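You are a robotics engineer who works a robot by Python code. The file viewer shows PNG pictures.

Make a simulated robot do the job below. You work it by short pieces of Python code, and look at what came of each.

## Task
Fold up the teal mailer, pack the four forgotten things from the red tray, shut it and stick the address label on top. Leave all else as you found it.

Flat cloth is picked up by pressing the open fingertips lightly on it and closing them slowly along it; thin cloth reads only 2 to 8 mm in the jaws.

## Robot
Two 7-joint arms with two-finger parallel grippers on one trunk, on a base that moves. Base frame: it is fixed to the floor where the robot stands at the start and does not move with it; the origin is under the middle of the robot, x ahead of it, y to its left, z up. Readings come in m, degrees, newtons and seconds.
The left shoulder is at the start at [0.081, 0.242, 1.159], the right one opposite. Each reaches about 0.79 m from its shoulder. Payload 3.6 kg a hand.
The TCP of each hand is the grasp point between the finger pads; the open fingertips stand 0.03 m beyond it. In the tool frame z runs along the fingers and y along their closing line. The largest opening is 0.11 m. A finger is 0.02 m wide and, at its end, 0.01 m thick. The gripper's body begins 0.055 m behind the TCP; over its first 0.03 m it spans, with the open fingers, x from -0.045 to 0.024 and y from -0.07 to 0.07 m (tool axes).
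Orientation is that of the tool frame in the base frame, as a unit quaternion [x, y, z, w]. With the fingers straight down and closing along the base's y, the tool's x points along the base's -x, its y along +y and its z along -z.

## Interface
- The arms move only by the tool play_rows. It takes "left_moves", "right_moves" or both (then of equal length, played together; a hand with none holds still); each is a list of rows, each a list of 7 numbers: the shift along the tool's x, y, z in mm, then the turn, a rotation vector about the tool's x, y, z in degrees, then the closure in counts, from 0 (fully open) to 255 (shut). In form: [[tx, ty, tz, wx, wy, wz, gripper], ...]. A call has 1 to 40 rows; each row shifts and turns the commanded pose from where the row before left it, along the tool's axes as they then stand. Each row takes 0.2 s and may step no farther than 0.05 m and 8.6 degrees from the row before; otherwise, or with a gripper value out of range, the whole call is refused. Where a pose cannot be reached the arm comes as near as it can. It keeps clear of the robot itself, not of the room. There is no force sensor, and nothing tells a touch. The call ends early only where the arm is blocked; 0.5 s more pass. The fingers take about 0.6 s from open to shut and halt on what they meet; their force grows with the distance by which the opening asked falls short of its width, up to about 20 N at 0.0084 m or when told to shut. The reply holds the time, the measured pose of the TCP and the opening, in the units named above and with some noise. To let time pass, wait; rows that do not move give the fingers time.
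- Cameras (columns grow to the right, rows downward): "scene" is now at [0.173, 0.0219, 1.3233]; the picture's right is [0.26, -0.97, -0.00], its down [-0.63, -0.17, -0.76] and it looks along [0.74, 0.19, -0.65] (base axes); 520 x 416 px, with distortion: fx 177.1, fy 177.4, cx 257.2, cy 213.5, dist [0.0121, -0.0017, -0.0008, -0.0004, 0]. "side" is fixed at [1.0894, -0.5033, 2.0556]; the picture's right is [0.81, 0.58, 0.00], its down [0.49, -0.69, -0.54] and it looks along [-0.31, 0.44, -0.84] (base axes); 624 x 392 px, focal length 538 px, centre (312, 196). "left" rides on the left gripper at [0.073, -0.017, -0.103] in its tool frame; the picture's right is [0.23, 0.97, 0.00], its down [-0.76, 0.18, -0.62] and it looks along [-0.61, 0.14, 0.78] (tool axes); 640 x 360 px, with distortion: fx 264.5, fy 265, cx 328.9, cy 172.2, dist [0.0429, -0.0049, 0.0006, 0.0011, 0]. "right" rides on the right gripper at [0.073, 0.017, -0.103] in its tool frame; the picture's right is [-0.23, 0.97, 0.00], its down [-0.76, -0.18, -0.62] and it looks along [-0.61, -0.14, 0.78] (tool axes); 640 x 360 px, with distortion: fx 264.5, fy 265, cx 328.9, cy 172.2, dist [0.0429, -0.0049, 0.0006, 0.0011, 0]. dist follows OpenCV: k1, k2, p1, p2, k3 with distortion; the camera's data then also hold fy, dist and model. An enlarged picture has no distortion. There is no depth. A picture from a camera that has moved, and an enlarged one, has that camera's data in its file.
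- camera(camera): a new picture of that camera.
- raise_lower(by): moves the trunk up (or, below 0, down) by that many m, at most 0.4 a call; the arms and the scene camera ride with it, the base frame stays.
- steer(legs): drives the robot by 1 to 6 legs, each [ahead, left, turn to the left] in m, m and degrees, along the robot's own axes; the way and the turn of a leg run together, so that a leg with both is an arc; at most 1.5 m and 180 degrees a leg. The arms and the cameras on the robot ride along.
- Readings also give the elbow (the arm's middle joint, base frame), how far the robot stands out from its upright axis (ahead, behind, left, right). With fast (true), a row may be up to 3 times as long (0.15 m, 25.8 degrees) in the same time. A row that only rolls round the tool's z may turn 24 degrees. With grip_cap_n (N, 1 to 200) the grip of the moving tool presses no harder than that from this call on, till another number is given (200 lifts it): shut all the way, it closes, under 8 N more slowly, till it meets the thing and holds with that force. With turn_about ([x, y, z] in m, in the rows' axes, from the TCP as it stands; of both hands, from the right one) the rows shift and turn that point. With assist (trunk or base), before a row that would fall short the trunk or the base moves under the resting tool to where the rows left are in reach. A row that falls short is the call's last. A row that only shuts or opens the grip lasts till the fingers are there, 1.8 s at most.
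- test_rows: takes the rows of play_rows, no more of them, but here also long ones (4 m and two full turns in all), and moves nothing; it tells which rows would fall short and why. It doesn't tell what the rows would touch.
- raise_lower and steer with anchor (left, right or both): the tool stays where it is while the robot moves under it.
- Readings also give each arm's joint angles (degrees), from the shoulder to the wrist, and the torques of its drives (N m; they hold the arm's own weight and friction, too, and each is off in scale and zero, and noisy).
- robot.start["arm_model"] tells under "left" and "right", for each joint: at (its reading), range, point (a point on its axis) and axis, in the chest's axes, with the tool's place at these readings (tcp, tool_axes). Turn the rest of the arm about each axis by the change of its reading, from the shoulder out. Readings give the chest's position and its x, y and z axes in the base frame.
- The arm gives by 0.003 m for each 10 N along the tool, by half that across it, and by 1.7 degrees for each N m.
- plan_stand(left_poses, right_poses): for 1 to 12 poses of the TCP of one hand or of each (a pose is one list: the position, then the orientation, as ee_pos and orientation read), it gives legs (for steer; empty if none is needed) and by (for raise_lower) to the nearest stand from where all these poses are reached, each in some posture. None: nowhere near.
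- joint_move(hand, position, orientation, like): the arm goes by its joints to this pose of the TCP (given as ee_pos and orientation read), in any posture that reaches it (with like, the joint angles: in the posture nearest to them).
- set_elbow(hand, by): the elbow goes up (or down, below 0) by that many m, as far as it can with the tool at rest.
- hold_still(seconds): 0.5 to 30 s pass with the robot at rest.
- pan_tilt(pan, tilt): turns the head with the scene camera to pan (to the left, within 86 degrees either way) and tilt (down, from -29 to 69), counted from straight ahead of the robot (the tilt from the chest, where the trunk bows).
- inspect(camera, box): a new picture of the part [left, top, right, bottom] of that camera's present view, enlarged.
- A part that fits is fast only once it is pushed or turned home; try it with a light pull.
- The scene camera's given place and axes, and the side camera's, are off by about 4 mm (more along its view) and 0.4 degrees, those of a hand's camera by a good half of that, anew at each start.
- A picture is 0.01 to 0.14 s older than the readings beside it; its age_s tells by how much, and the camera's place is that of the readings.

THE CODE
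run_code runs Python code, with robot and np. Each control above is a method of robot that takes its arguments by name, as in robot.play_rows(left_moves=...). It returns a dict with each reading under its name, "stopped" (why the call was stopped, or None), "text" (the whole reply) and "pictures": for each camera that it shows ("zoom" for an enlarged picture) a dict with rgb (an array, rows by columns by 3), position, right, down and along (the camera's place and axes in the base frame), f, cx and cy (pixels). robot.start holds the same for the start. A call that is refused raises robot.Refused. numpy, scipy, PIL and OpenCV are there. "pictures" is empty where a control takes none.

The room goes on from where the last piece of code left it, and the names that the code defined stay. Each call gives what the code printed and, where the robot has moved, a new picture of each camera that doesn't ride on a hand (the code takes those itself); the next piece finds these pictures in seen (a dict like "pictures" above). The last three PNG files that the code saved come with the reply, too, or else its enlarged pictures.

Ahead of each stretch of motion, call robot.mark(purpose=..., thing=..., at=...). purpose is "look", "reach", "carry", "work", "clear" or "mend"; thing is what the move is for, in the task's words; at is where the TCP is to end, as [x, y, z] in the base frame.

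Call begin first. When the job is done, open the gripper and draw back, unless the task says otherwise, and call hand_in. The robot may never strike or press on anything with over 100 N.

Request:
begin()

```text
The code runs in /workdir/runs/start0.
time: 0.0
left_ee_pos: [0.5272, 0.1953, 1.0465]
left_orientation: [0.0, 1.0, 0.001, 0.0]
left_gripper_width: 0.11
left_joint angles: [104.9, 38.4, -82.9, 93.2, 138.0, -124.3, 99.0]
left_joint torques: [21.19, -0.3, 5.79, -1.09, 0.0, -0.08, 0.08]
left_elbow: [0.344, 0.4127, 1.1828]
right_ee_pos: [0.4295, -0.1353, 1.0632]
right_orientation: [0.0, 1.0, 0.0, -0.001]
right_gripper_width: 0.1103
right_joint angles: [124.5, 36.8, -101.1, 114.1, -103.0, 103.8, -137.9]
right_joint torques: [13.64, -1.34, 6.47, -2.46, 0.0, 0.07, 0.12]
right_elbow: [0.3276, -0.4067, 1.2662]
trunk travel left (down, up): [-0.275, 0.488]
robot x, y, heading: [-0.0034, -0.0055, -0.0]
stands out: [0.582, 0.27, 0.482, 0.472]
chest position: [0.0615, -0.0008, 1.1622]
chest axes: [[0.9852, 0.0, -0.1714], [0.0, 1.0, 0.0], [0.1714, 0.0, 0.9852]]
head pan, tilt: [14.8, 40.4]
at 0 s; pictures: scene, side
```

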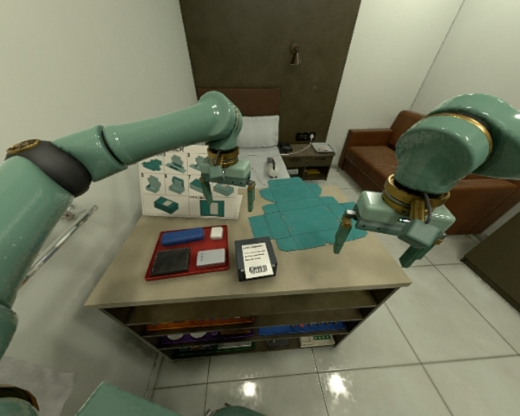

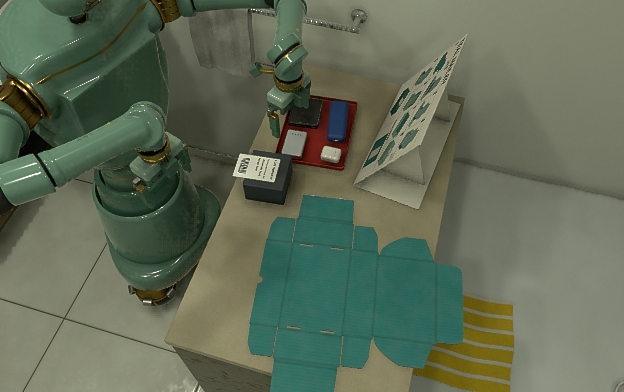

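```python
import os, json
from PIL import Image
print(robot.start.keys())
print(robot.start['arm_model'])
for k,v in robot.start['pictures'].items():
    print(k,{a:b for a,b in v.items() if a!='rgb'})
r=robot.inspect(camera='scene',box=[130,135,250,225])
z=r['pictures']['zoom']; print(z['rgb'].shape,{a:b for a,b in z.items() if a!='rgb'})
Image.fromarray(z['rgb']).save('a.png')
r=robot.inspect(camera='side',box=[230,180,480,392])
z=r['pictures']['zoom']; print(z['rgb'].shape,{a:b for a,b in z.items() if a!='rgb'})
Image.fromarray(z['rgb']).save('b.png')
r=robot.inspect(camera='side',box=[220,70,380,220])
z=r['pictures']['zoom']; print(z['rgb'].shape)
Image.fromarray(z['rgb']).save('c.png')
```

```text
dict_keys(['stopped', 'text', 'time', 'left_ee_pos', 'left_orientation', 'left_gripper_width', 'left_joint angles', 'left_joint torques', 'left_elbow', 'right_ee_pos', 'right_orientation', 'right_gripper_width', 'right_joint angles', 'right_joint torques', 'right_elbow', 'trunk travel left (down, up)', 'robot x, y, heading', 'stands out', 'chest position', 'chest axes', 'head pan, tilt', 'pictures', 'arm_model'])
{'left': {'at': [104.86, 38.37, -82.93, 93.24, 137.98, -124.27, 98.96], 'range': [[-66.0, 170.0], [-23.0, 147.0], [-147.0, 147.0], [2.0, 144.0], [-164.0, 164.0], [-164.0, 164.0], [-172.0, 172.0]], 'point': [[0.0193, 0.1737, 0.0002], [0.0193, 0.2417, 0.0002], [0.0902, 0.2998, 0.019], [0.2721, 0.4127, 0.0711], [0.343, 0.3546, 0.1019], [0.4448, 0.1956, 0.1539], [0.4543, 0.1956, 0.0997]], 'axis': [[0.0, -1.0, 0.0], [-0.257, 0.0, 0.9664], [-0.7577, -0.6207, -0.2015], [0.3289, -0.0964, -0.9394], [-0.52, 0.8119, -0.2654], [-0.9286, 0.1343, 0.3459], [-0.1717, 0.0002, 0.9852]], 'slides': [False, False, False, False, False, False, False], 'tcp': [0.4775, 0.1956, -0.0333],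 'tool_axes': [[-0.9852, -0.0007, -0.1717], [-0.0006, 1.0, -0.0003], [0.1717, -0.0002, -0.9852]]}, 'right': {'at': [124.46, 36.84, -101.06, 114.13, -102.99, 103.8, -137.89], 'range': [[-66.0, 170.0], [-23.0, 147.0], [-147.0, 147.0], [2.0, 144.0], [-164.0, 164.0], [-164.0, 164.0], [-172.0, 172.0]], 'point': [[0.0193, -0.1737, 0.0002], [0.0193, -0.2417, 0.0002], [0.081, -0.2978, 0.0426], [0.2424, -0.4059, 0.1467], [0.2921, -0.3238, 0.1585], [0.3454, -0.1354, 0.1535], [0.3548, -0.1354, 0.0993]], 'axis': [[0.0, -1.0, 0.0], [0.5663, 0.0, -0.8242], [0.6596, -0.5995, 0.4533], [-0.4611, 0.1535, 0.874], [0.2721, 0.9619, -0.0254], [-0.4868, 0.642, -0.5923], [0.171, -0.0002, -0.9853]], 'slides': [False, False, False, False, False, False, False], 'tcp': [0.3779, -0.1355, -0.0337], 'tool_axes': [[-0.9853, -0.0004, -0.171], [-0.0004, 1.0, -0.0003], [0.171, -0.0002, -0.9853]]}}
scene {'position': array([0.173 , 0.0219, 1.3233]), 'right': array([ 2.550e-01, -9.669e-01, -1.000e-04]), 'down': array([-0.6272, -0.1653, -0.7611]), 'along': array([ 0.736 ,  0.1942, -0.6486]), 'f': 177.1, 'cx': 257.2, 'cy': 213.5, 'fy': 177.4, 'dist': array([ 0.0121, -0.0017, -0.0008, -0.0004,  0.    ]), 'model': 'radial', 'age_s': 0.108}
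right {'position': array([ 0.3561, -0.1173,  1.1654]), 'right': array([2.269e-01, 9.739e-01, 3.000e-04]), 'down': array([ 0.7627, -0.1779,  0.6218]), 'along': array([ 0.6056, -0.1408, -0.7832]), 'f': 264.5, 'cx': 328.9, 'cy': 172.2, 'fy': 265.0, 'dist': array([ 0.0429, -0.0049,  0.0006,  0.0011,  0.    ]), 'model': 'radial', 'age_s': 0.111}
left {'position': array([0.4532, 0.1791, 1.1496]), 'right': array([-0.2276,  0.9738,  0.0016]), 'down': array([0.7621, 0.1771, 0.6227]), 'along': array([ 0.6062,  0.1428, -0.7825]), 'f': 264.5, 'cx': 328.9, 'cy': 172.2, 'fy': 265.0, 'dist': array([ 0.0429, -0.0049,  0.0006,  0.0011,  0.    ]), 'model': 'radial', 'age_s': 0.093}
side {'position': array([ 1.0894, -0.5033,  2.0556]), 'right': array([0.8149, 0.5796, 0.    ]), 'down': array([ 0.4875, -0.6855, -0.5407]), 'along': array([-0.3134,  0.4407, -0.8412]), 'f': 538.5, 'cx': 312.0, 'cy': 196.0, 'age_s': 0.093}
(417, 520, 3) {'position': array([0.173 , 0.0219, 1.3233]), 'right': array([ 2.550e-01, -9.669e-01, -1.000e-04]), 'down': array([-0.6272, -0.1653, -0.7611]), 'along': array([ 0.736 ,  0.1942, -0.6486]), 'f': 772.3, 'cx': 551.0, 'cy': 353.9, 'age_s': 0.108}
(392, 624, 3) {'position': array([ 1.0894, -0.5033,  2.0556]), 'right': array([0.8149, 0.5796, 0.    ]), 'down': array([ 0.4875, -0.6855, -0.5407]), 'along': array([-0.3134,  0.4407, -0.8412]), 'f': 995.7, 'cx': 232.5, 'cy': 29.6, 'age_s': 0.093}
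(392, 624, 3)
at 0 s; pictures: a.png, b.png, c.png
```

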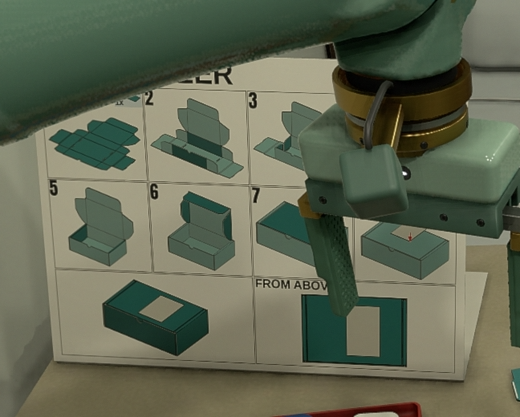

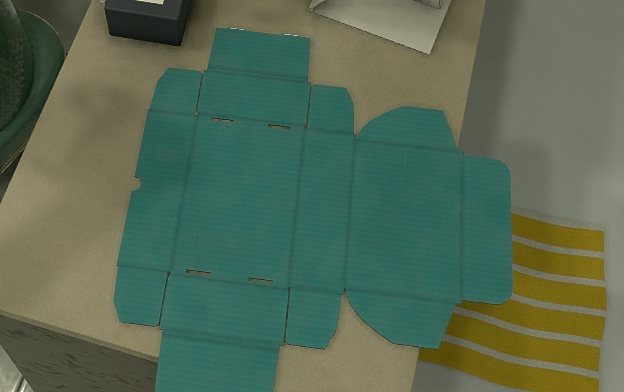

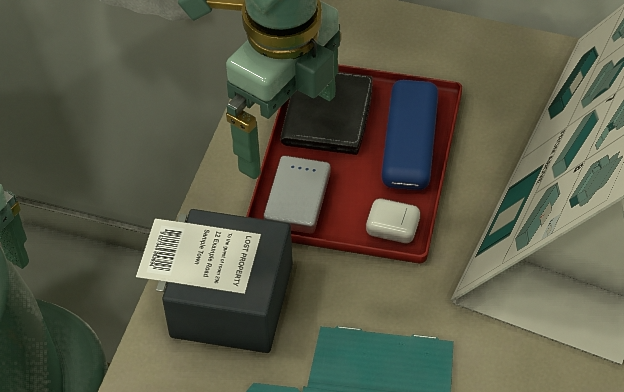

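```python
def cam(c,name=None):
    r=robot.camera(camera=c); p=r['pictures'][c]
    if name: Image.fromarray(p['rgb']).save(name)
    return p
def zoom(c,box,name=None):
    r=robot.inspect(camera=c,box=box); p=r['pictures']['zoom']
    if name: Image.fromarray(p['rgb']).save(name)
    return p
L0=cam('left','a.png'); R0=cam('right','b.png')
z=zoom('side',[345,25,475,215],'c.png')
```

```text
at 0 s; pictures: a.png, b.png, c.png
```

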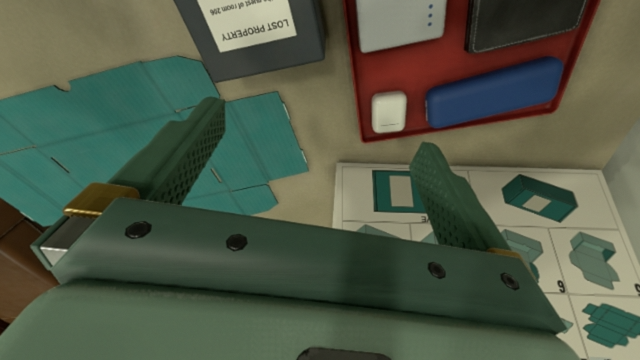

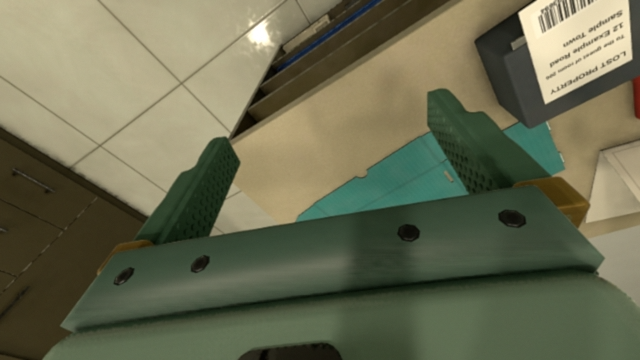

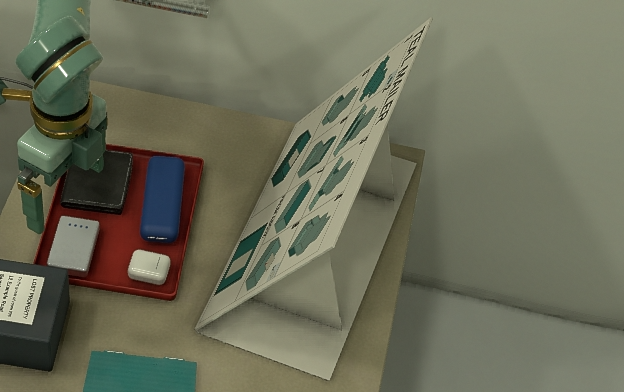

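```python
import cv2
z=zoom('scene',[138,148,200,198]); Image.fromarray(z['rgb']).resize((1040,834),Image.LANCZOS).save('a.png')
z=zoom('scene',[180,170,242,220]); Image.fromarray(z['rgb']).resize((1040,834),Image.LANCZOS).save('b.png')
# rectify card from the side camera, mosaic of 6x zooms
def proj(p,P):
    P=np.atleast_2d(np.array(P,float))-p['position']
    x=P@p['right']/(P@p['along']); y=P@p['down']/(P@p['along'])
    if 'dist' in p:
        k1,k2,p1,p2,k3=p['dist']; r2=x*x+y*y; s=1+k1*r2+k2*r2**2+k3*r2**3
        x,y=x*s+2*p1*x*y+p2*(r2+2*x*x), y*s+p1*(r2+2*y*y)+2*p2*x*y
    return np.c_[p['f']*x+p['cx'],p.get('fy',p['f'])*y+p['cy']]
def ray(p,uv):
    x=(uv[0]-p['cx'])/p['f']; y=(uv[1]-p['cy'])/p.get('fy',p['f'])
    if 'dist' in p:
        o=cv2.undistortPoints(np.array([[[x,y]]],float),np.eye(3),np.array(p['dist'],float))[0,0]; x,y=o
    d=p['along']+x*p['right']+y*p['down']; return d/np.linalg.norm(d)
def onz(p,uv,z):
    d=ray(p,uv); return p['position']+d*(z-p['position'][2])/d[2]
def tri(*obs):
    A=np.zeros((3,3)); b=np.zeros(3)
    for p,uv in obs:
        d=ray(p,uv); M=np.eye(3)-np.outer(d,d); A+=M; b+=M@p['position']
    X=np.linalg.solve(A,b)
    return X,[np.round(proj(p,X)[0]-uv,1) for p,uv in obs]
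S0=robot.start['pictures']['scene']; D0=robot.start['pictures']['side']
zc=zoom('side',[345,25,475,215])
src=np.float32([[292,126],[431,19],[331,247],[195,327]])
H=cv2.getPerspectiveTransform(src,np.float32([[0,900],[0,0],[1100,0],[1100,900]]))
Image.fromarray(cv2.warpPerspective(zc['rgb'],H,(1100,900),flags=cv2.INTER_CUBIC)).save('c.png')
```

```text
at 0 s; pictures: a.png, b.png, c.png
```

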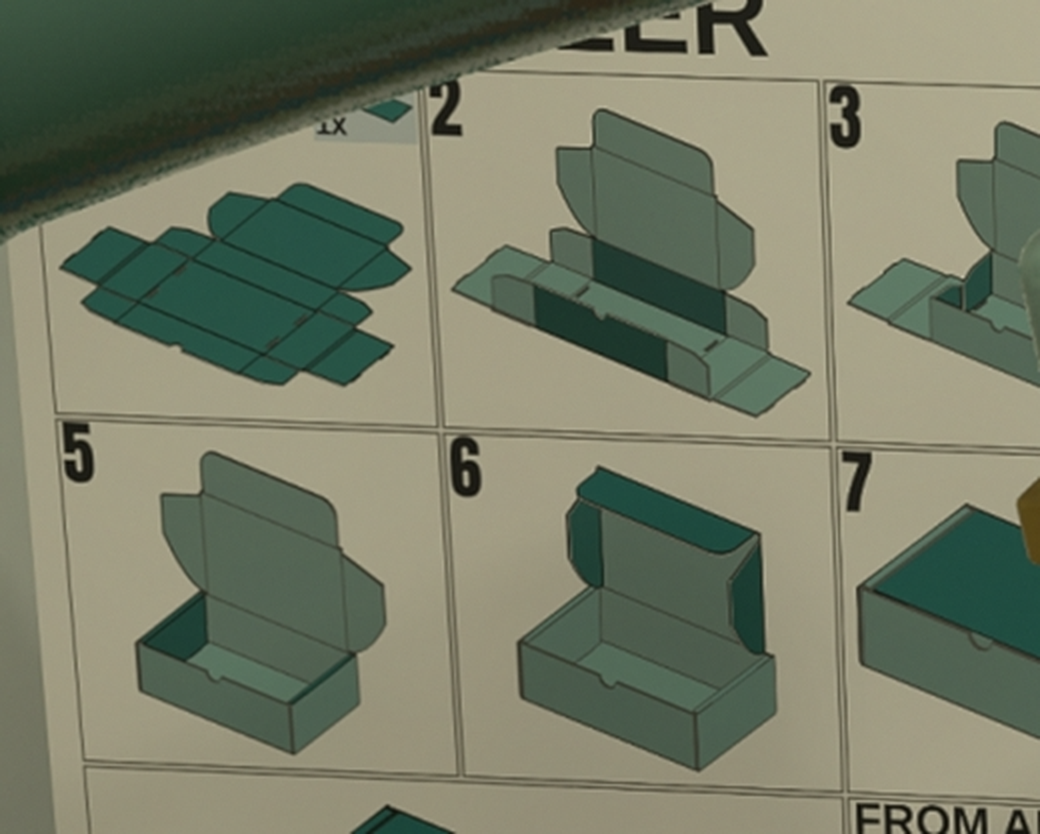

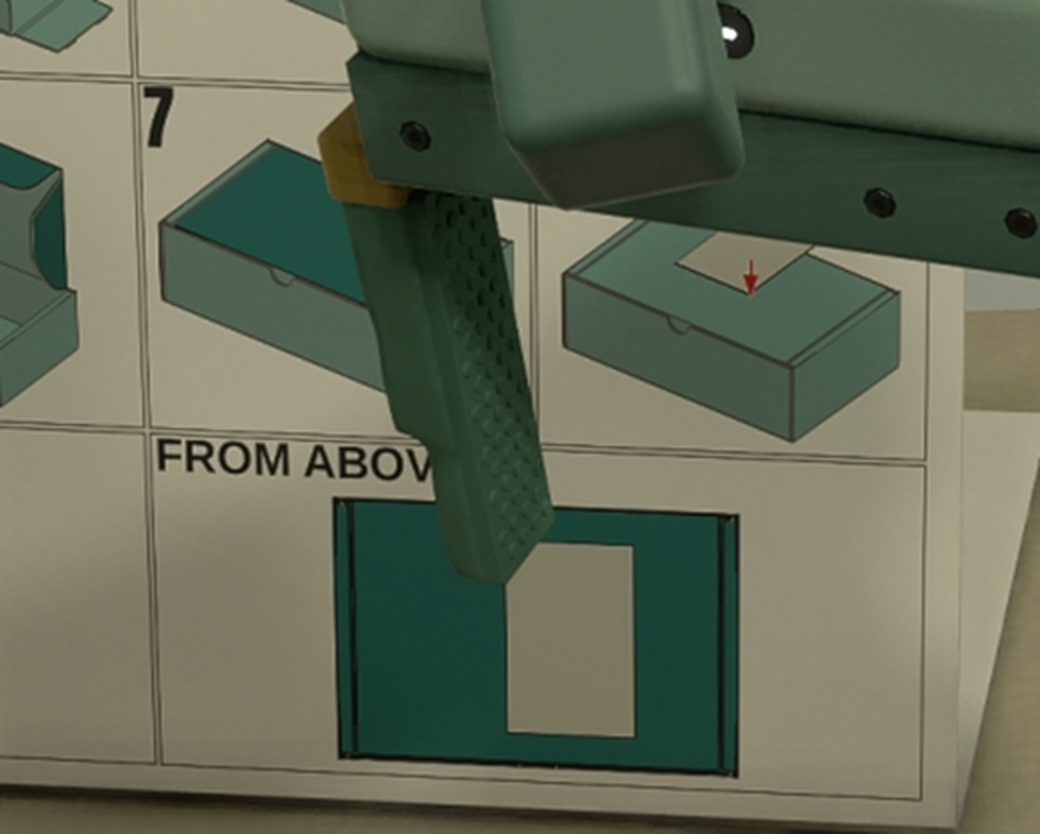

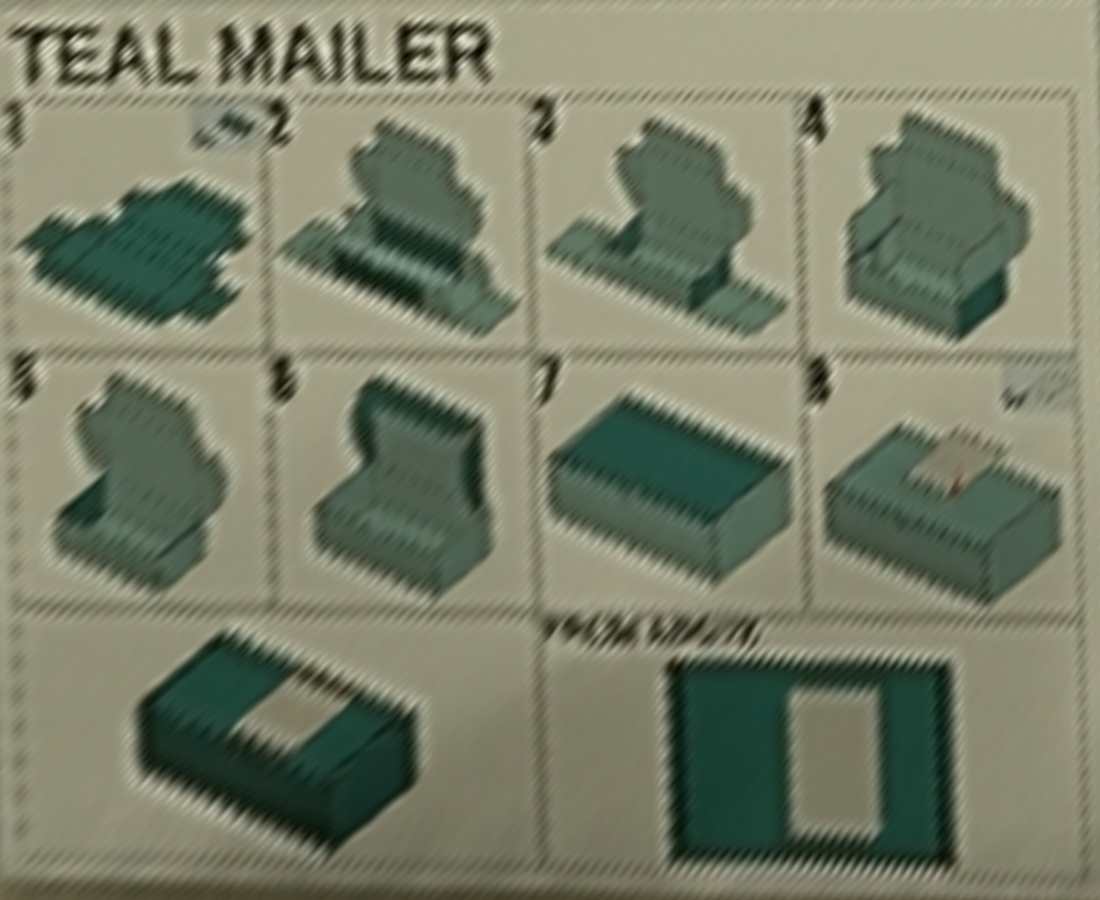

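```python
zs=zoom('scene',[240,170,370,270]); Image.fromarray(zs['rgb']).resize((1040,834),Image.LANCZOS).save('a.png')
zd=zoom('side',[235,185,400,289]); Image.fromarray(zd['rgb']).resize((1248,784),Image.LANCZOS).save('b.png')
zd2=zoom('side',[235,288,400,392]); Image.fromarray(zd2['rgb']).resize((1248,784),Image.LANCZOS).save('c.png')
print(zs['rgb'].shape,zd['rgb'].shape)
```

```text
(417, 520, 3) (392, 624, 3)
at 0 s; pictures: a.png, b.png, c.png
```

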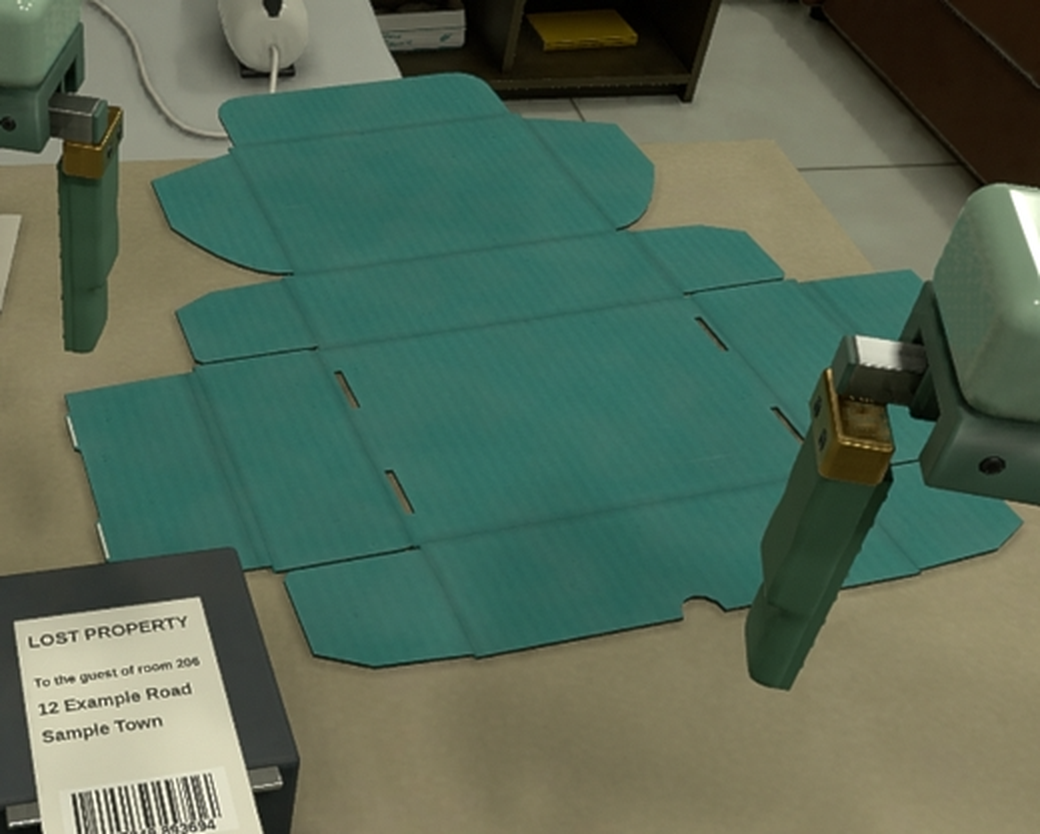

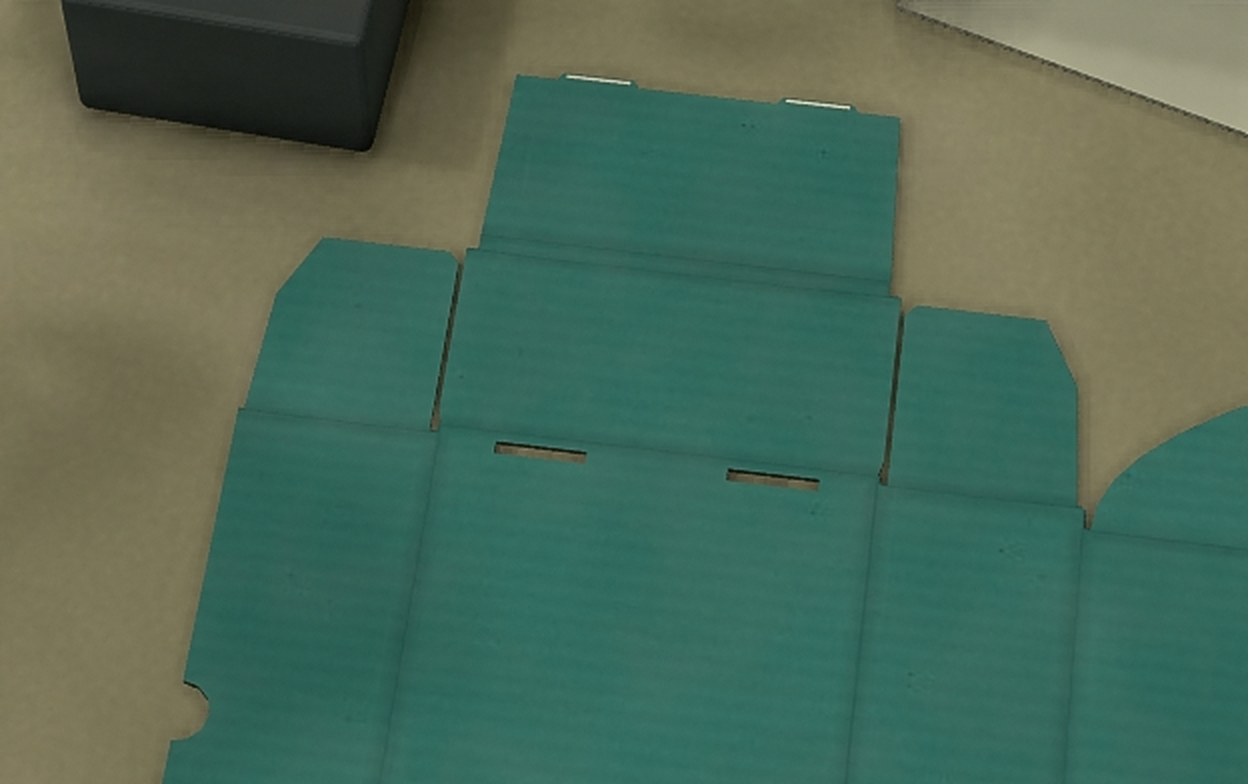

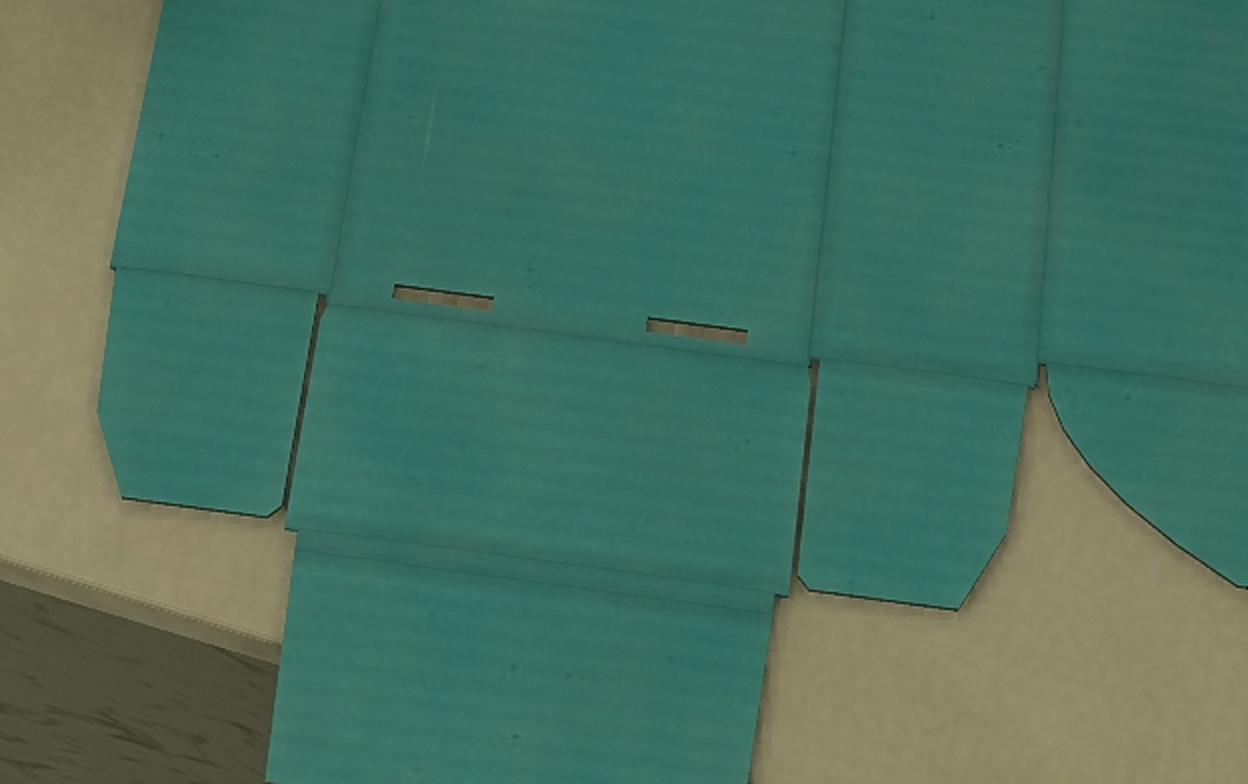

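```python
h=lambda u,v:np.array([u/2,v/2])
pairs=[('slotLF',h(399,491),zd,h(540,453)),('slotLB',h(347,389),zd,h(773,480)),('slotRB',h(711,333),zd2,h(697,330)),
('earLF tip',h(375,666),zd,h(276,295)),('earLF t2',h(314,654),zd,h(323,238)),('innerL back',h(65,395),zd,h(901,117)),
('earLB',h(176,312),zd,h(1047,321)),('frontL',h(477,657),zd,h(239,408)),('earRB',h(746,231),zd2,h(958,608)),('earRF',h(1022,520),zd2,h(122,497)),('notch',h(682,619),zd,h(184,681))]
for n,a,p,b in pairs:
    X,e=tri((zs,a),(p,b)); print(n,X.round(4),e)
```

```text
slotLF [0.6995 0.0216 0.8036] [array([1.3, 0.9]), array([ 1.9, -1.7])]
slotLB [0.7711 0.0592 0.8038] [array([0.9, 0.6]), array([ 1.3, -1.3])]
slotRB [ 0.8751 -0.1377  0.8026] [array([1. , 0.6]), array([ 1.8, -1.4])]
earLF tip [0.5864 0.0187 0.8033] [array([1.7, 1.1]), array([ 2.1, -1.7])]
earLF t2 [0.5858 0.0466 0.8037] [array([1.4, 1. ]), array([ 1.8, -1.5])]
innerL back [0.7263 0.2085 0.8043] [array([0.6, 0.4]), array([ 0.8, -1. ])]
earLB [0.8146 0.1673 0.8033] [array([0.5, 0.3]), array([ 0.7, -0.9])]
frontL [ 0.6036 -0.025   0.8031] [array([1.3, 0.9]), array([ 1.8, -1.3])]
earRB [ 0.9887 -0.1633  0.8023] [array([0.6, 0.3]), array([ 1.3, -1.1])]
earRF [ 0.7607 -0.2833  0.8017] [array([2.1, 1. ]), array([ 3.2, -1.7])]
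notch [ 0.6519 -0.1165  0.8012] [array([1.6, 1. ]), array([ 2.3, -1.4])]
at 0 s; pictures: none, as the robot has not moved
```

```python
def mosaic(c,box,step=(104,65)):
    out=[]
    xs=np.arange(box[0],box[2]-8,step[0]-8); ys=np.arange(box[1],box[3]-8,step[1]-8)
    W,Hh={'side':(624,392),'scene':(520,416)}.get(c,(640,360))
    for x in xs:
        for y in ys:
            x0=min(x,W-step[0]); y0=min(y,Hh-step[1])
            out.append(zoom(c,[int(x0),int(y0),int(x0+step[0]),int(y0+step[1])]))
    return out
def ortho(pics,O,eu,ev,nu,nv,res):
    # pixel (i,j) -> O + j*res*eu + i*res*ev
    jj,ii=np.meshgrid(np.arange(nu),np.arange(nv))
    P=np.array(O)+res*(jj.reshape(-1,1)*np.array(eu)+ii.reshape(-1,1)*np.array(ev))
    acc=np.zeros((nv,nu,3)); wt=np.zeros((nv,nu,1))
    for p in pics:
        uv=proj(p,P).reshape(nv,nu,2).astype(np.float32)-0.5
        Hh,W=p['rgb'].shape[:2]
        w=np.clip(np.minimum(np.minimum(uv[...,0],W-1-uv[...,0]),np.minimum(uv[...,1],Hh-1-uv[...,1])),0,30)[...,None]
        acc+=cv2.remap(p['rgb'],uv[...,0],uv[...,1],cv2.INTER_LINEAR)*w; wt+=w
    return (acc/np.maximum(wt,1e-6)).astype(np.uint8)
MD=mosaic('side',[160,60,480,392],(156,98))
img=ortho(MD,[1.2,0.65,0.803],[0,-1,0],[-1,0,0],1150,850,0.001)
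for x in np.arange(0.4,1.2,0.1):
    i=int(round((1.2-x)*1000)); cv2.line(img,(0,i),(1150,i),(255,255,0),1); cv2.putText(img,'%.1f'%x,(2,i-2),0,0.45,(255,255,0))
for y in np.arange(-0.4,0.65,0.1):
    j=int(round((0.65-y)*1000)); cv2.line(img,(j,0),(j,850),(255,255,0),1); cv2.putText(img,'%.1f'%y,(j+2,12),0,0.45,(255,255,0))
Image.fromarray(img).save('a.png')
sLF=onz(zd,h(540,453),.803); sLB=onz(zd,h(773,480),.803); sRF=onz(zd2,h(443,297),.803); sRB=onz(zd2,h(697,330),.803)
C=(sLF+sLB+sRF+sRB)/4; ev=(sLF+sLB-sRF-sRB); ev/=np.linalg.norm(ev); eu=np.cross(ev,[0,0,1]); print(C,eu,ev,np.degrees(np.arctan2(eu[1],eu[0])),np.linalg.norm(sLF-sRF),np.linalg.norm(sLF-sLB))
img=ortho(MD,C+0.38*eu+0.3*ev,-ev,-eu,1200,1120,0.0005)
Image.fromarray(img).save('b.png')
```

```text
[ 0.78687099 -0.05942225  0.803     ] [ 0.88453271  0.46647816 -0.        ] [-0.46647816  0.88453271  0.        ] 27.80592820804675 0.22293438046361838 0.08114614563109698
at 0 s; pictures: a.png, b.png
```

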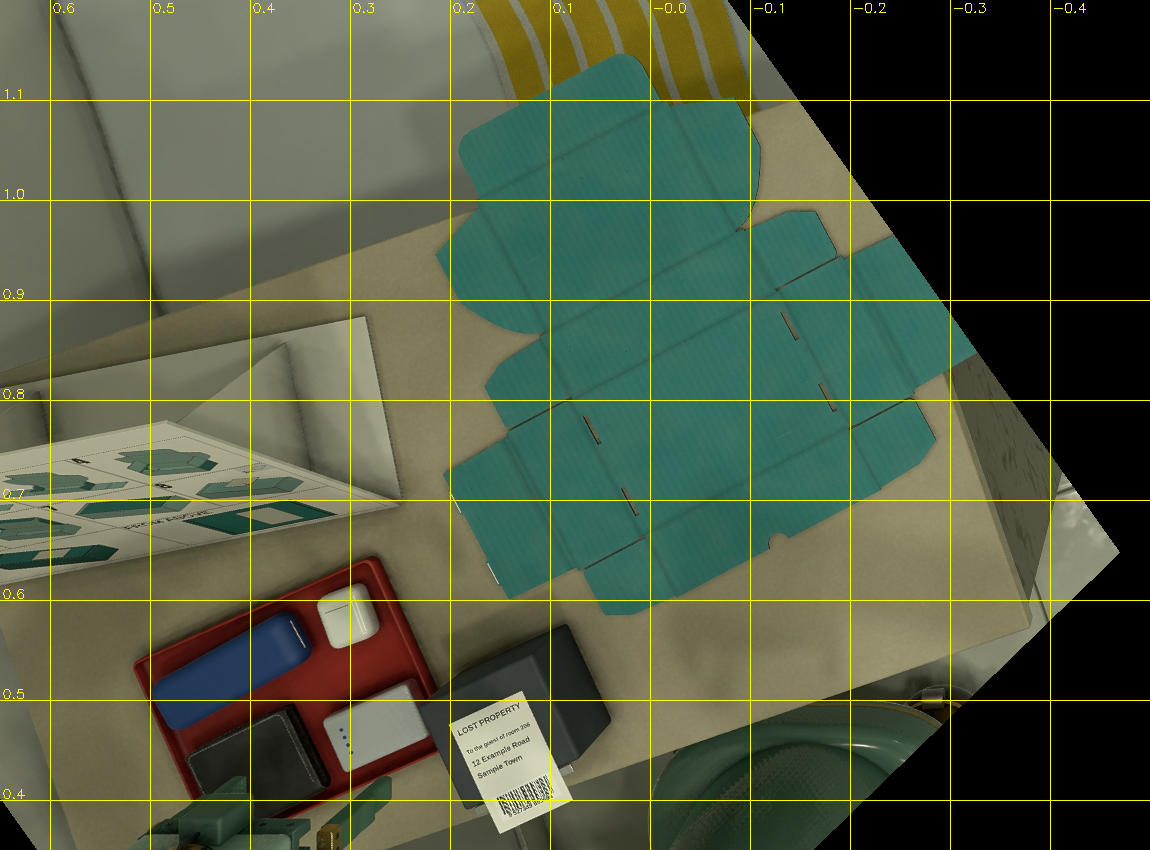

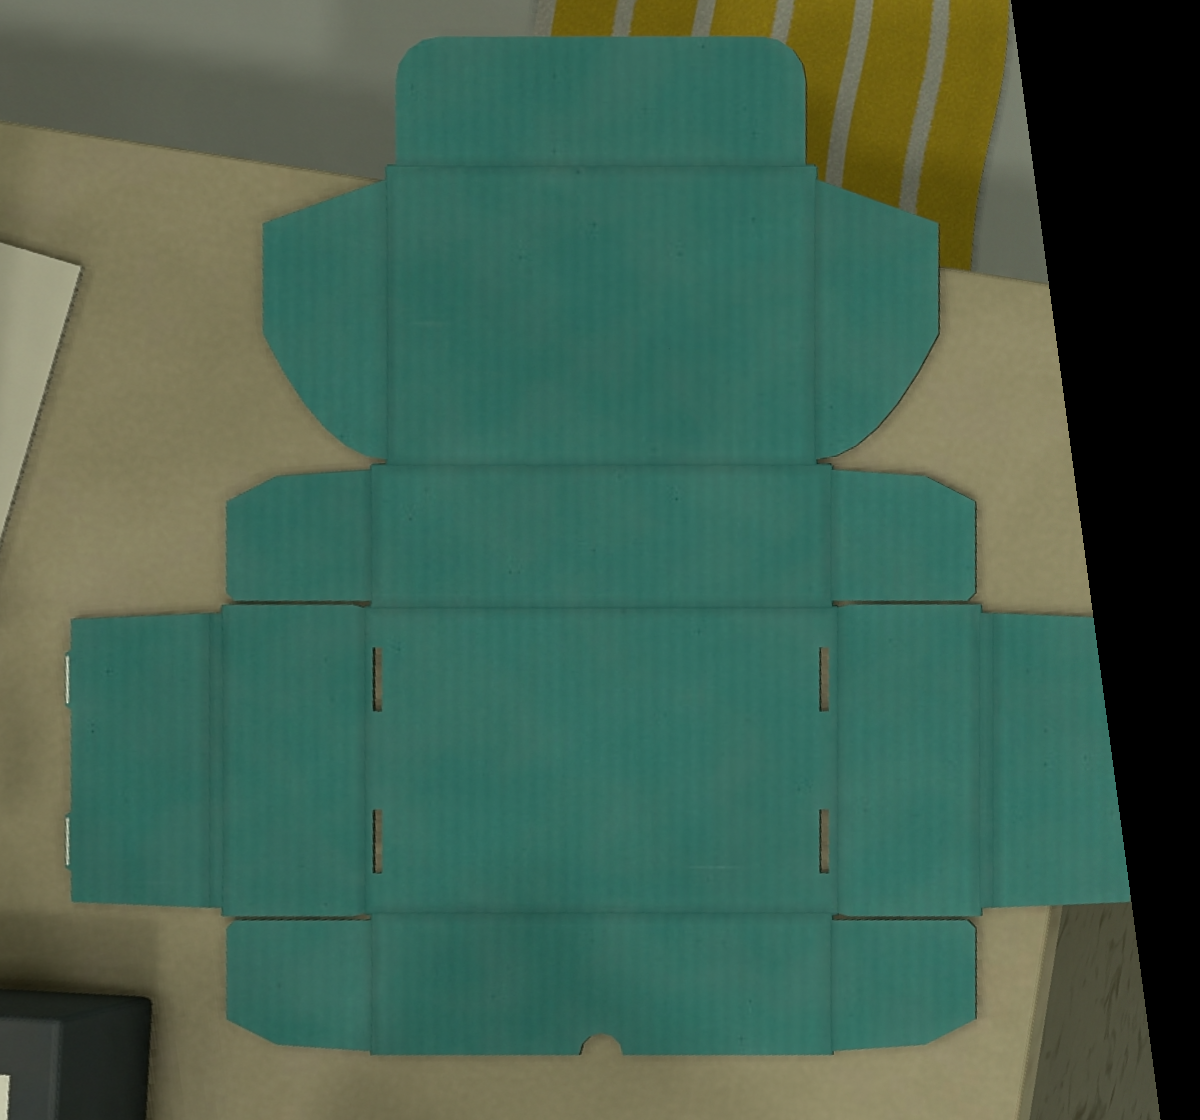

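```python
def big(p,name,s=2):
    im=Image.fromarray(p['rgb']); im.resize((int(im.width*s),int(im.height*s)),Image.LANCZOS).save(name)
zl=zoom('left',[170,50,330,185]); big(zl,'a.png')
zr=zoom('right',[330,80,490,200]); big(zr,'b.png')
z3=zoom('scene',[315,215,375,263]); big(z3,'c.png')
```

```text
at 0 s; pictures: a.png, b.png, c.png
```

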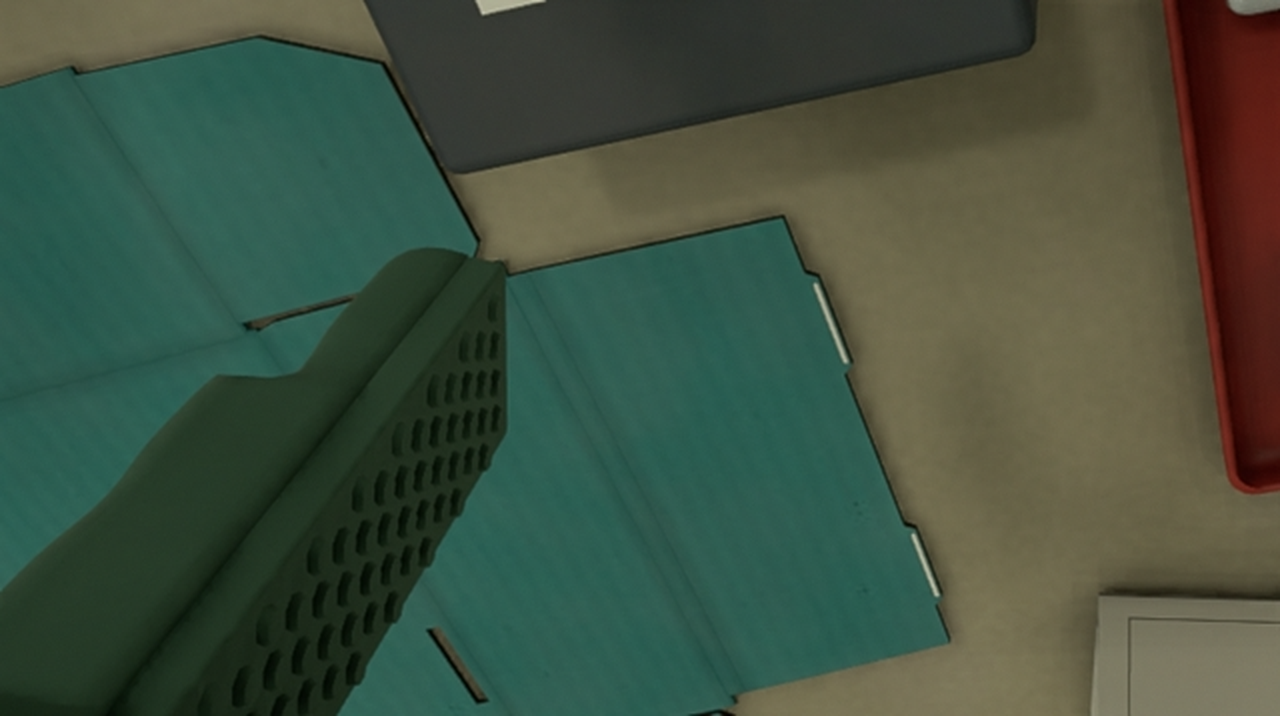

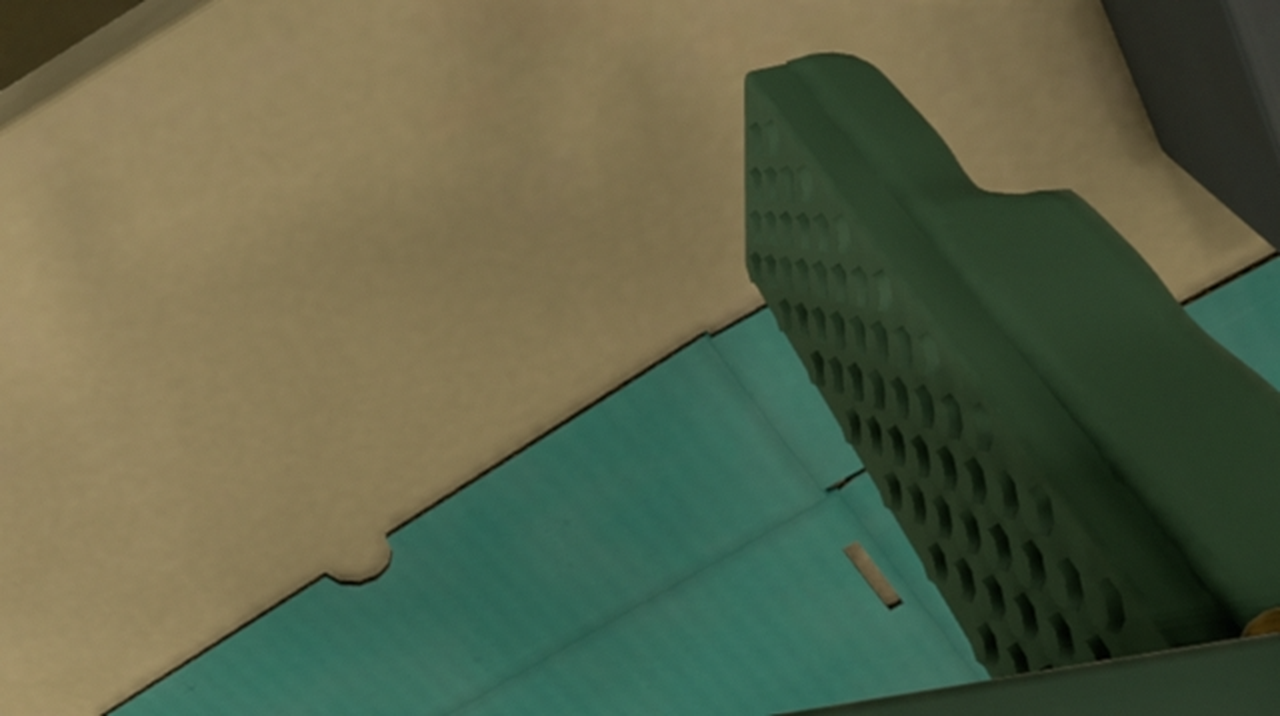

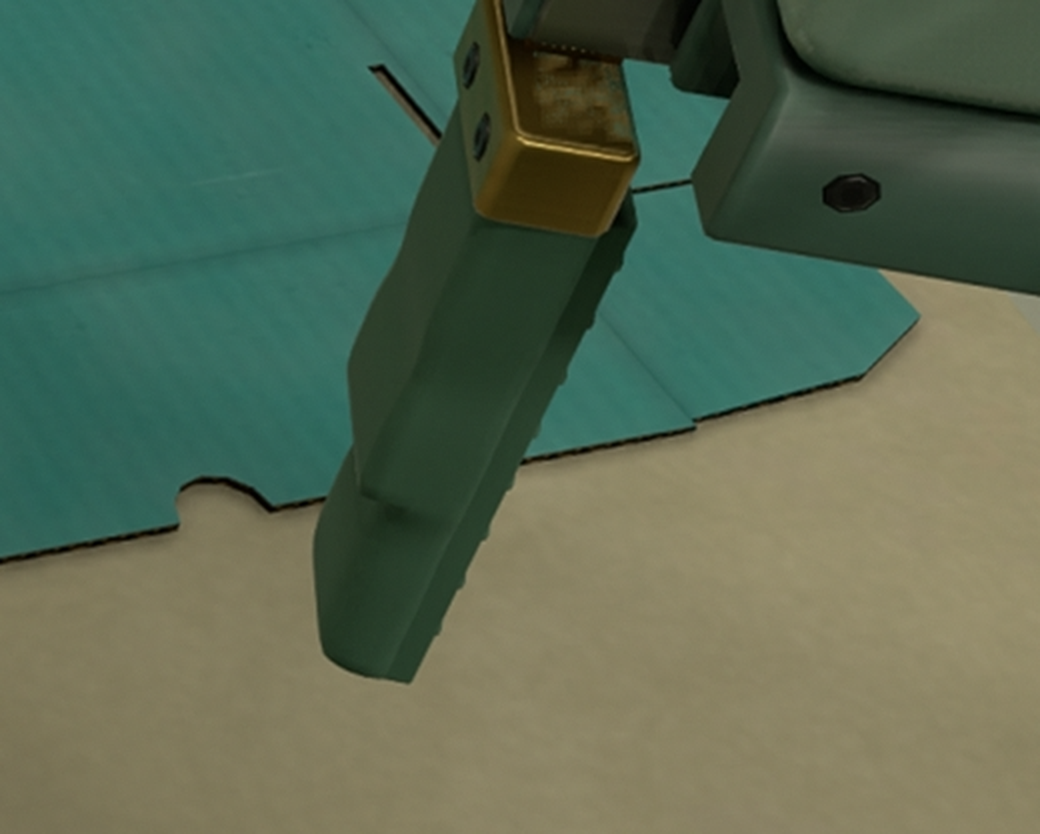

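```python
from scipy.spatial.transform import Rotation as Rot
from scipy.optimize import least_squares
obs={'slotLF':[(zs,h(399,491)),(zd,h(540,453)),(zl,h(457,665)),(zr,h(873,577))],
'frontL':[(zs,h(477,657)),(zd,h(239,408)),(zl,h(73,68)),(zr,h(707,334))],
'earLFtip':[(zs,h(375,666)),(zd,h(276,295)),(zl,h(260,37))],
'innerLB':[(zs,h(65,395)),(zd,h(901,117)),(zl,h(949,641))],
'notchL':[(zs,h(682,619)),(zd,h(184,681)),(zr,h(388,535)),(z3,h(178,526))]}
for k,o in obs.items():
    X,e=tri(*o); print(k,X.round(4),e)
    for p,uv in o: print('     ',onz(p,uv,0.803).round(4))
def quat(R): return Rot.from_matrix(R).as_quat().tolist()
def frame(z,y):
    z=np.array(z,float); z/=np.linalg.norm(z); y=np.array(y,float); y=y-z*(y@z); y/=np.linalg.norm(y); return np.c_[np.cross(y,z),y,z]
ez=np.array([0,0,1.])
def B(u,v,z=0): return C+u*eu+v*ev+z*ez
Rd=frame(-ez,ev)
def ps(l=None,r=None):
    kw={}
    if l: kw['left_poses']=[list(p)+quat(R) for p,R in l]
    if r: kw['right_poses']=[list(p)+quat(R) for p,R in r]
    try:
        o=robot.plan_stand(**kw); print(o['text'])
    except Exception as e: print('ERR',e)
ps(l=[(B(0,0.05,0.03),Rd)],r=[(B(0,-0.05,0.03),Rd)])
ps(l=[(B(0.08,0.12,0.03),Rd)],r=[(B(0.08,-0.12,0.03),Rd)])
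ps(l=[(B(0,0.05,0.03),Rd)],r=[(B(0.34,-0.1,0.0),frame(eu*0.7+ev*0.7-ez*0.3,ez))])
ps(r=[(B(0.37,-0.05,0.0),frame(eu-ez,ev))])
```

```text
slotLF [0.7164 0.0338 0.8032] [array([ -8.5, -12.2]), array([31.8, -1.6]), array([-48.9, -79.1]), array([22., 24.])]
      [0.7011 0.0231 0.803 ]
      [0.699  0.0202 0.803 ]
      [0.7712 0.0595 0.803 ]
      [0.694  0.0201 0.803 ]
frontL [ 0.6033 -0.0247  0.801 ] [array([0.5, 2.6]), array([ 1.9, -0.4]), array([-1.4, -3.7]), array([2. , 5.3])]
      [ 0.6045 -0.0238  0.803 ]
      [ 0.6032 -0.0264  0.803 ]
      [ 0.6041 -0.0232  0.803 ]
      [ 0.5983 -0.0262  0.803 ]
earLFtip [0.5867 0.0193 0.8026] [array([1. , 1.3]), array([ 3. , -1.5]), array([-2.3, -0.9])]
      [0.5876 0.0204 0.803 ]
      [0.5859 0.017  0.803 ]
      [0.5868 0.0204 0.803 ]
innerLB [0.7262 0.2087 0.804 ] [array([0.5, 0.7]), array([ 0.8, -1.1]), array([-0.4,  0.5])]
      [0.7282 0.2099 0.803 ]
      [0.7259 0.2082 0.803 ]
      [0.7265 0.2089 0.803 ]
notchL [ 0.6515 -0.1163  0.8003] [array([1.2, 1.9]), array([ 2.1, -1.3]), array([2.5, 4.2]), array([1.9, 4.3])]
      [ 0.6512 -0.1145  0.803 ]
      [ 0.6519 -0.1186  0.803 ]
      [ 0.6458 -0.1173  0.803 ]
      [ 0.6513 -0.1148  0.803 ]
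legs: [[0.225, -0.225, 0.0], [0.0, 0.0, 15.0]]
by: -0.2
legs: [[0.225, -0.225, 0.0], [0.0, 0.0, 15.0]]
by: -0.2
legs: [[0.825, -0.6, 0.0], [0.0, 0.0, 60.0]]
by: -0.2
legs: [[0.225, -0.225, 0.0], [0.0, 0.0, 60.0]]
by: -0.2
at 0 s; pictures: scene, side
```

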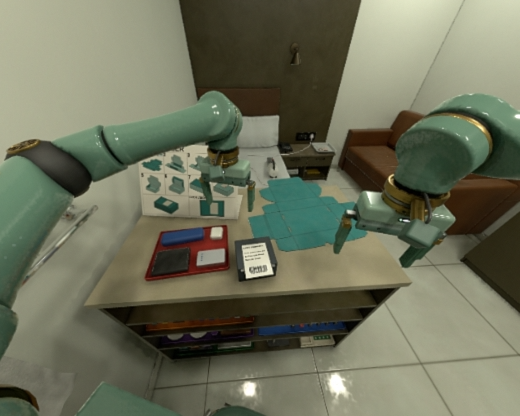

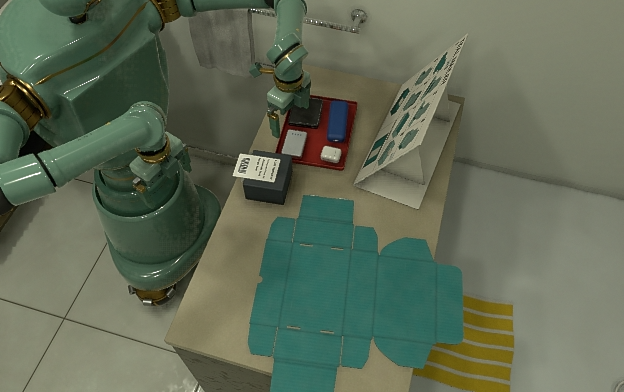

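```python
R0d=frame(-ez,[0,1,0])
for x in [0.6,0.65,0.7,0.75,0.8,0.85,0.9]:
    print(x,end=' '); o=robot.plan_stand(right_poses=[[x,-0.2,0.83]+quat(R0d)]); print(o['legs'],o['by'])
st=robot.start
def rows_to(p0,R0,p1,R1,g=0):
    return list(R0.T@(np.array(p1)-p0)*1000)+list(np.degrees(Rot.from_matrix(R0.T@R1).as_rotvec()))+[g]
p0=np.array(st['right_ee_pos']); Rr=Rot.from_quat(st['right_orientation']).as_matrix()
for x in [0.6,0.7,0.8,0.9]:
    o=robot.test_rows(right_moves=[rows_to(p0,Rr,[x,-0.2,0.86],R0d)]); print(x,o['text'])
```

```text
0.6 [] -0.1
0.65 [[0.075, 0.0, 0.0]] -0.1
0.7 [[0.075, 0.0, 0.0]] -0.2
0.75 [[0.15, 0.0, 0.0]] -0.1
0.8 [[0.15, 0.0, 0.0], [0.0, 0.0, 15.0]] -0.1
0.85 [[0.15, -0.075, 0.0], [0.0, 0.0, 15.0]] -0.2
0.9 [[0.15, -0.075, 0.0], [0.0, 0.0, 30.0]] -0.2
0.6 every row is in reach
0.7 right hand would fall short: row 1 (row 1: joint 7 at its end (1 is at the shoulder); short by 0.078 m and 0.0 degrees; the last pose is in reach with the trunk moved by -0.15 m; with assist the robot looks for a place from which the rows are in reach)
0.8 right hand would fall short: row 1 (row 1: joint 7 at its end (1 is at the shoulder); short by 0.189 m and 0.0 degrees; no clear posture reaches the last pose from here; it does with the base 0.1 m ahead and 0.0 to the left and the trunk moved by -0.15; with assist the robot looks for a place from which the rows are in reach)
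0.9 right hand would fall short: row 1 (row 1: joint 7 at its end (1 is at the shoulder); short by 0.294 m and 0.0 degrees; no clear posture reaches the last pose from here; it does with the base 0.2 m ahead and 0.0 to the left and the trunk moved by -0.15; with assist the robot looks for a place from which the rows are in reach)
at 0 s; pictures: scene, side
```

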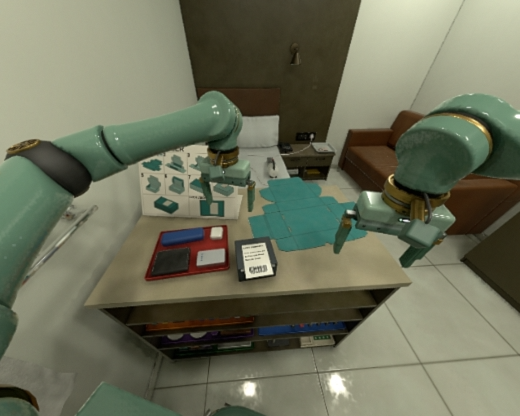

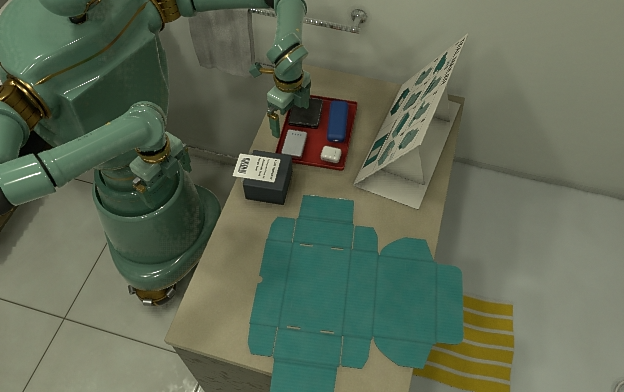

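```python
za=zoom('side',[150,280,300,374]); big(za,'a.png')
zb=zoom('side',[220,135,324,215]); big(zb,'b.png')
zc=zoom('scene',[225,228,295,290]); big(zc,'c.png')
```

```text
at 0 s; pictures: a.png, b.png, c.png
```

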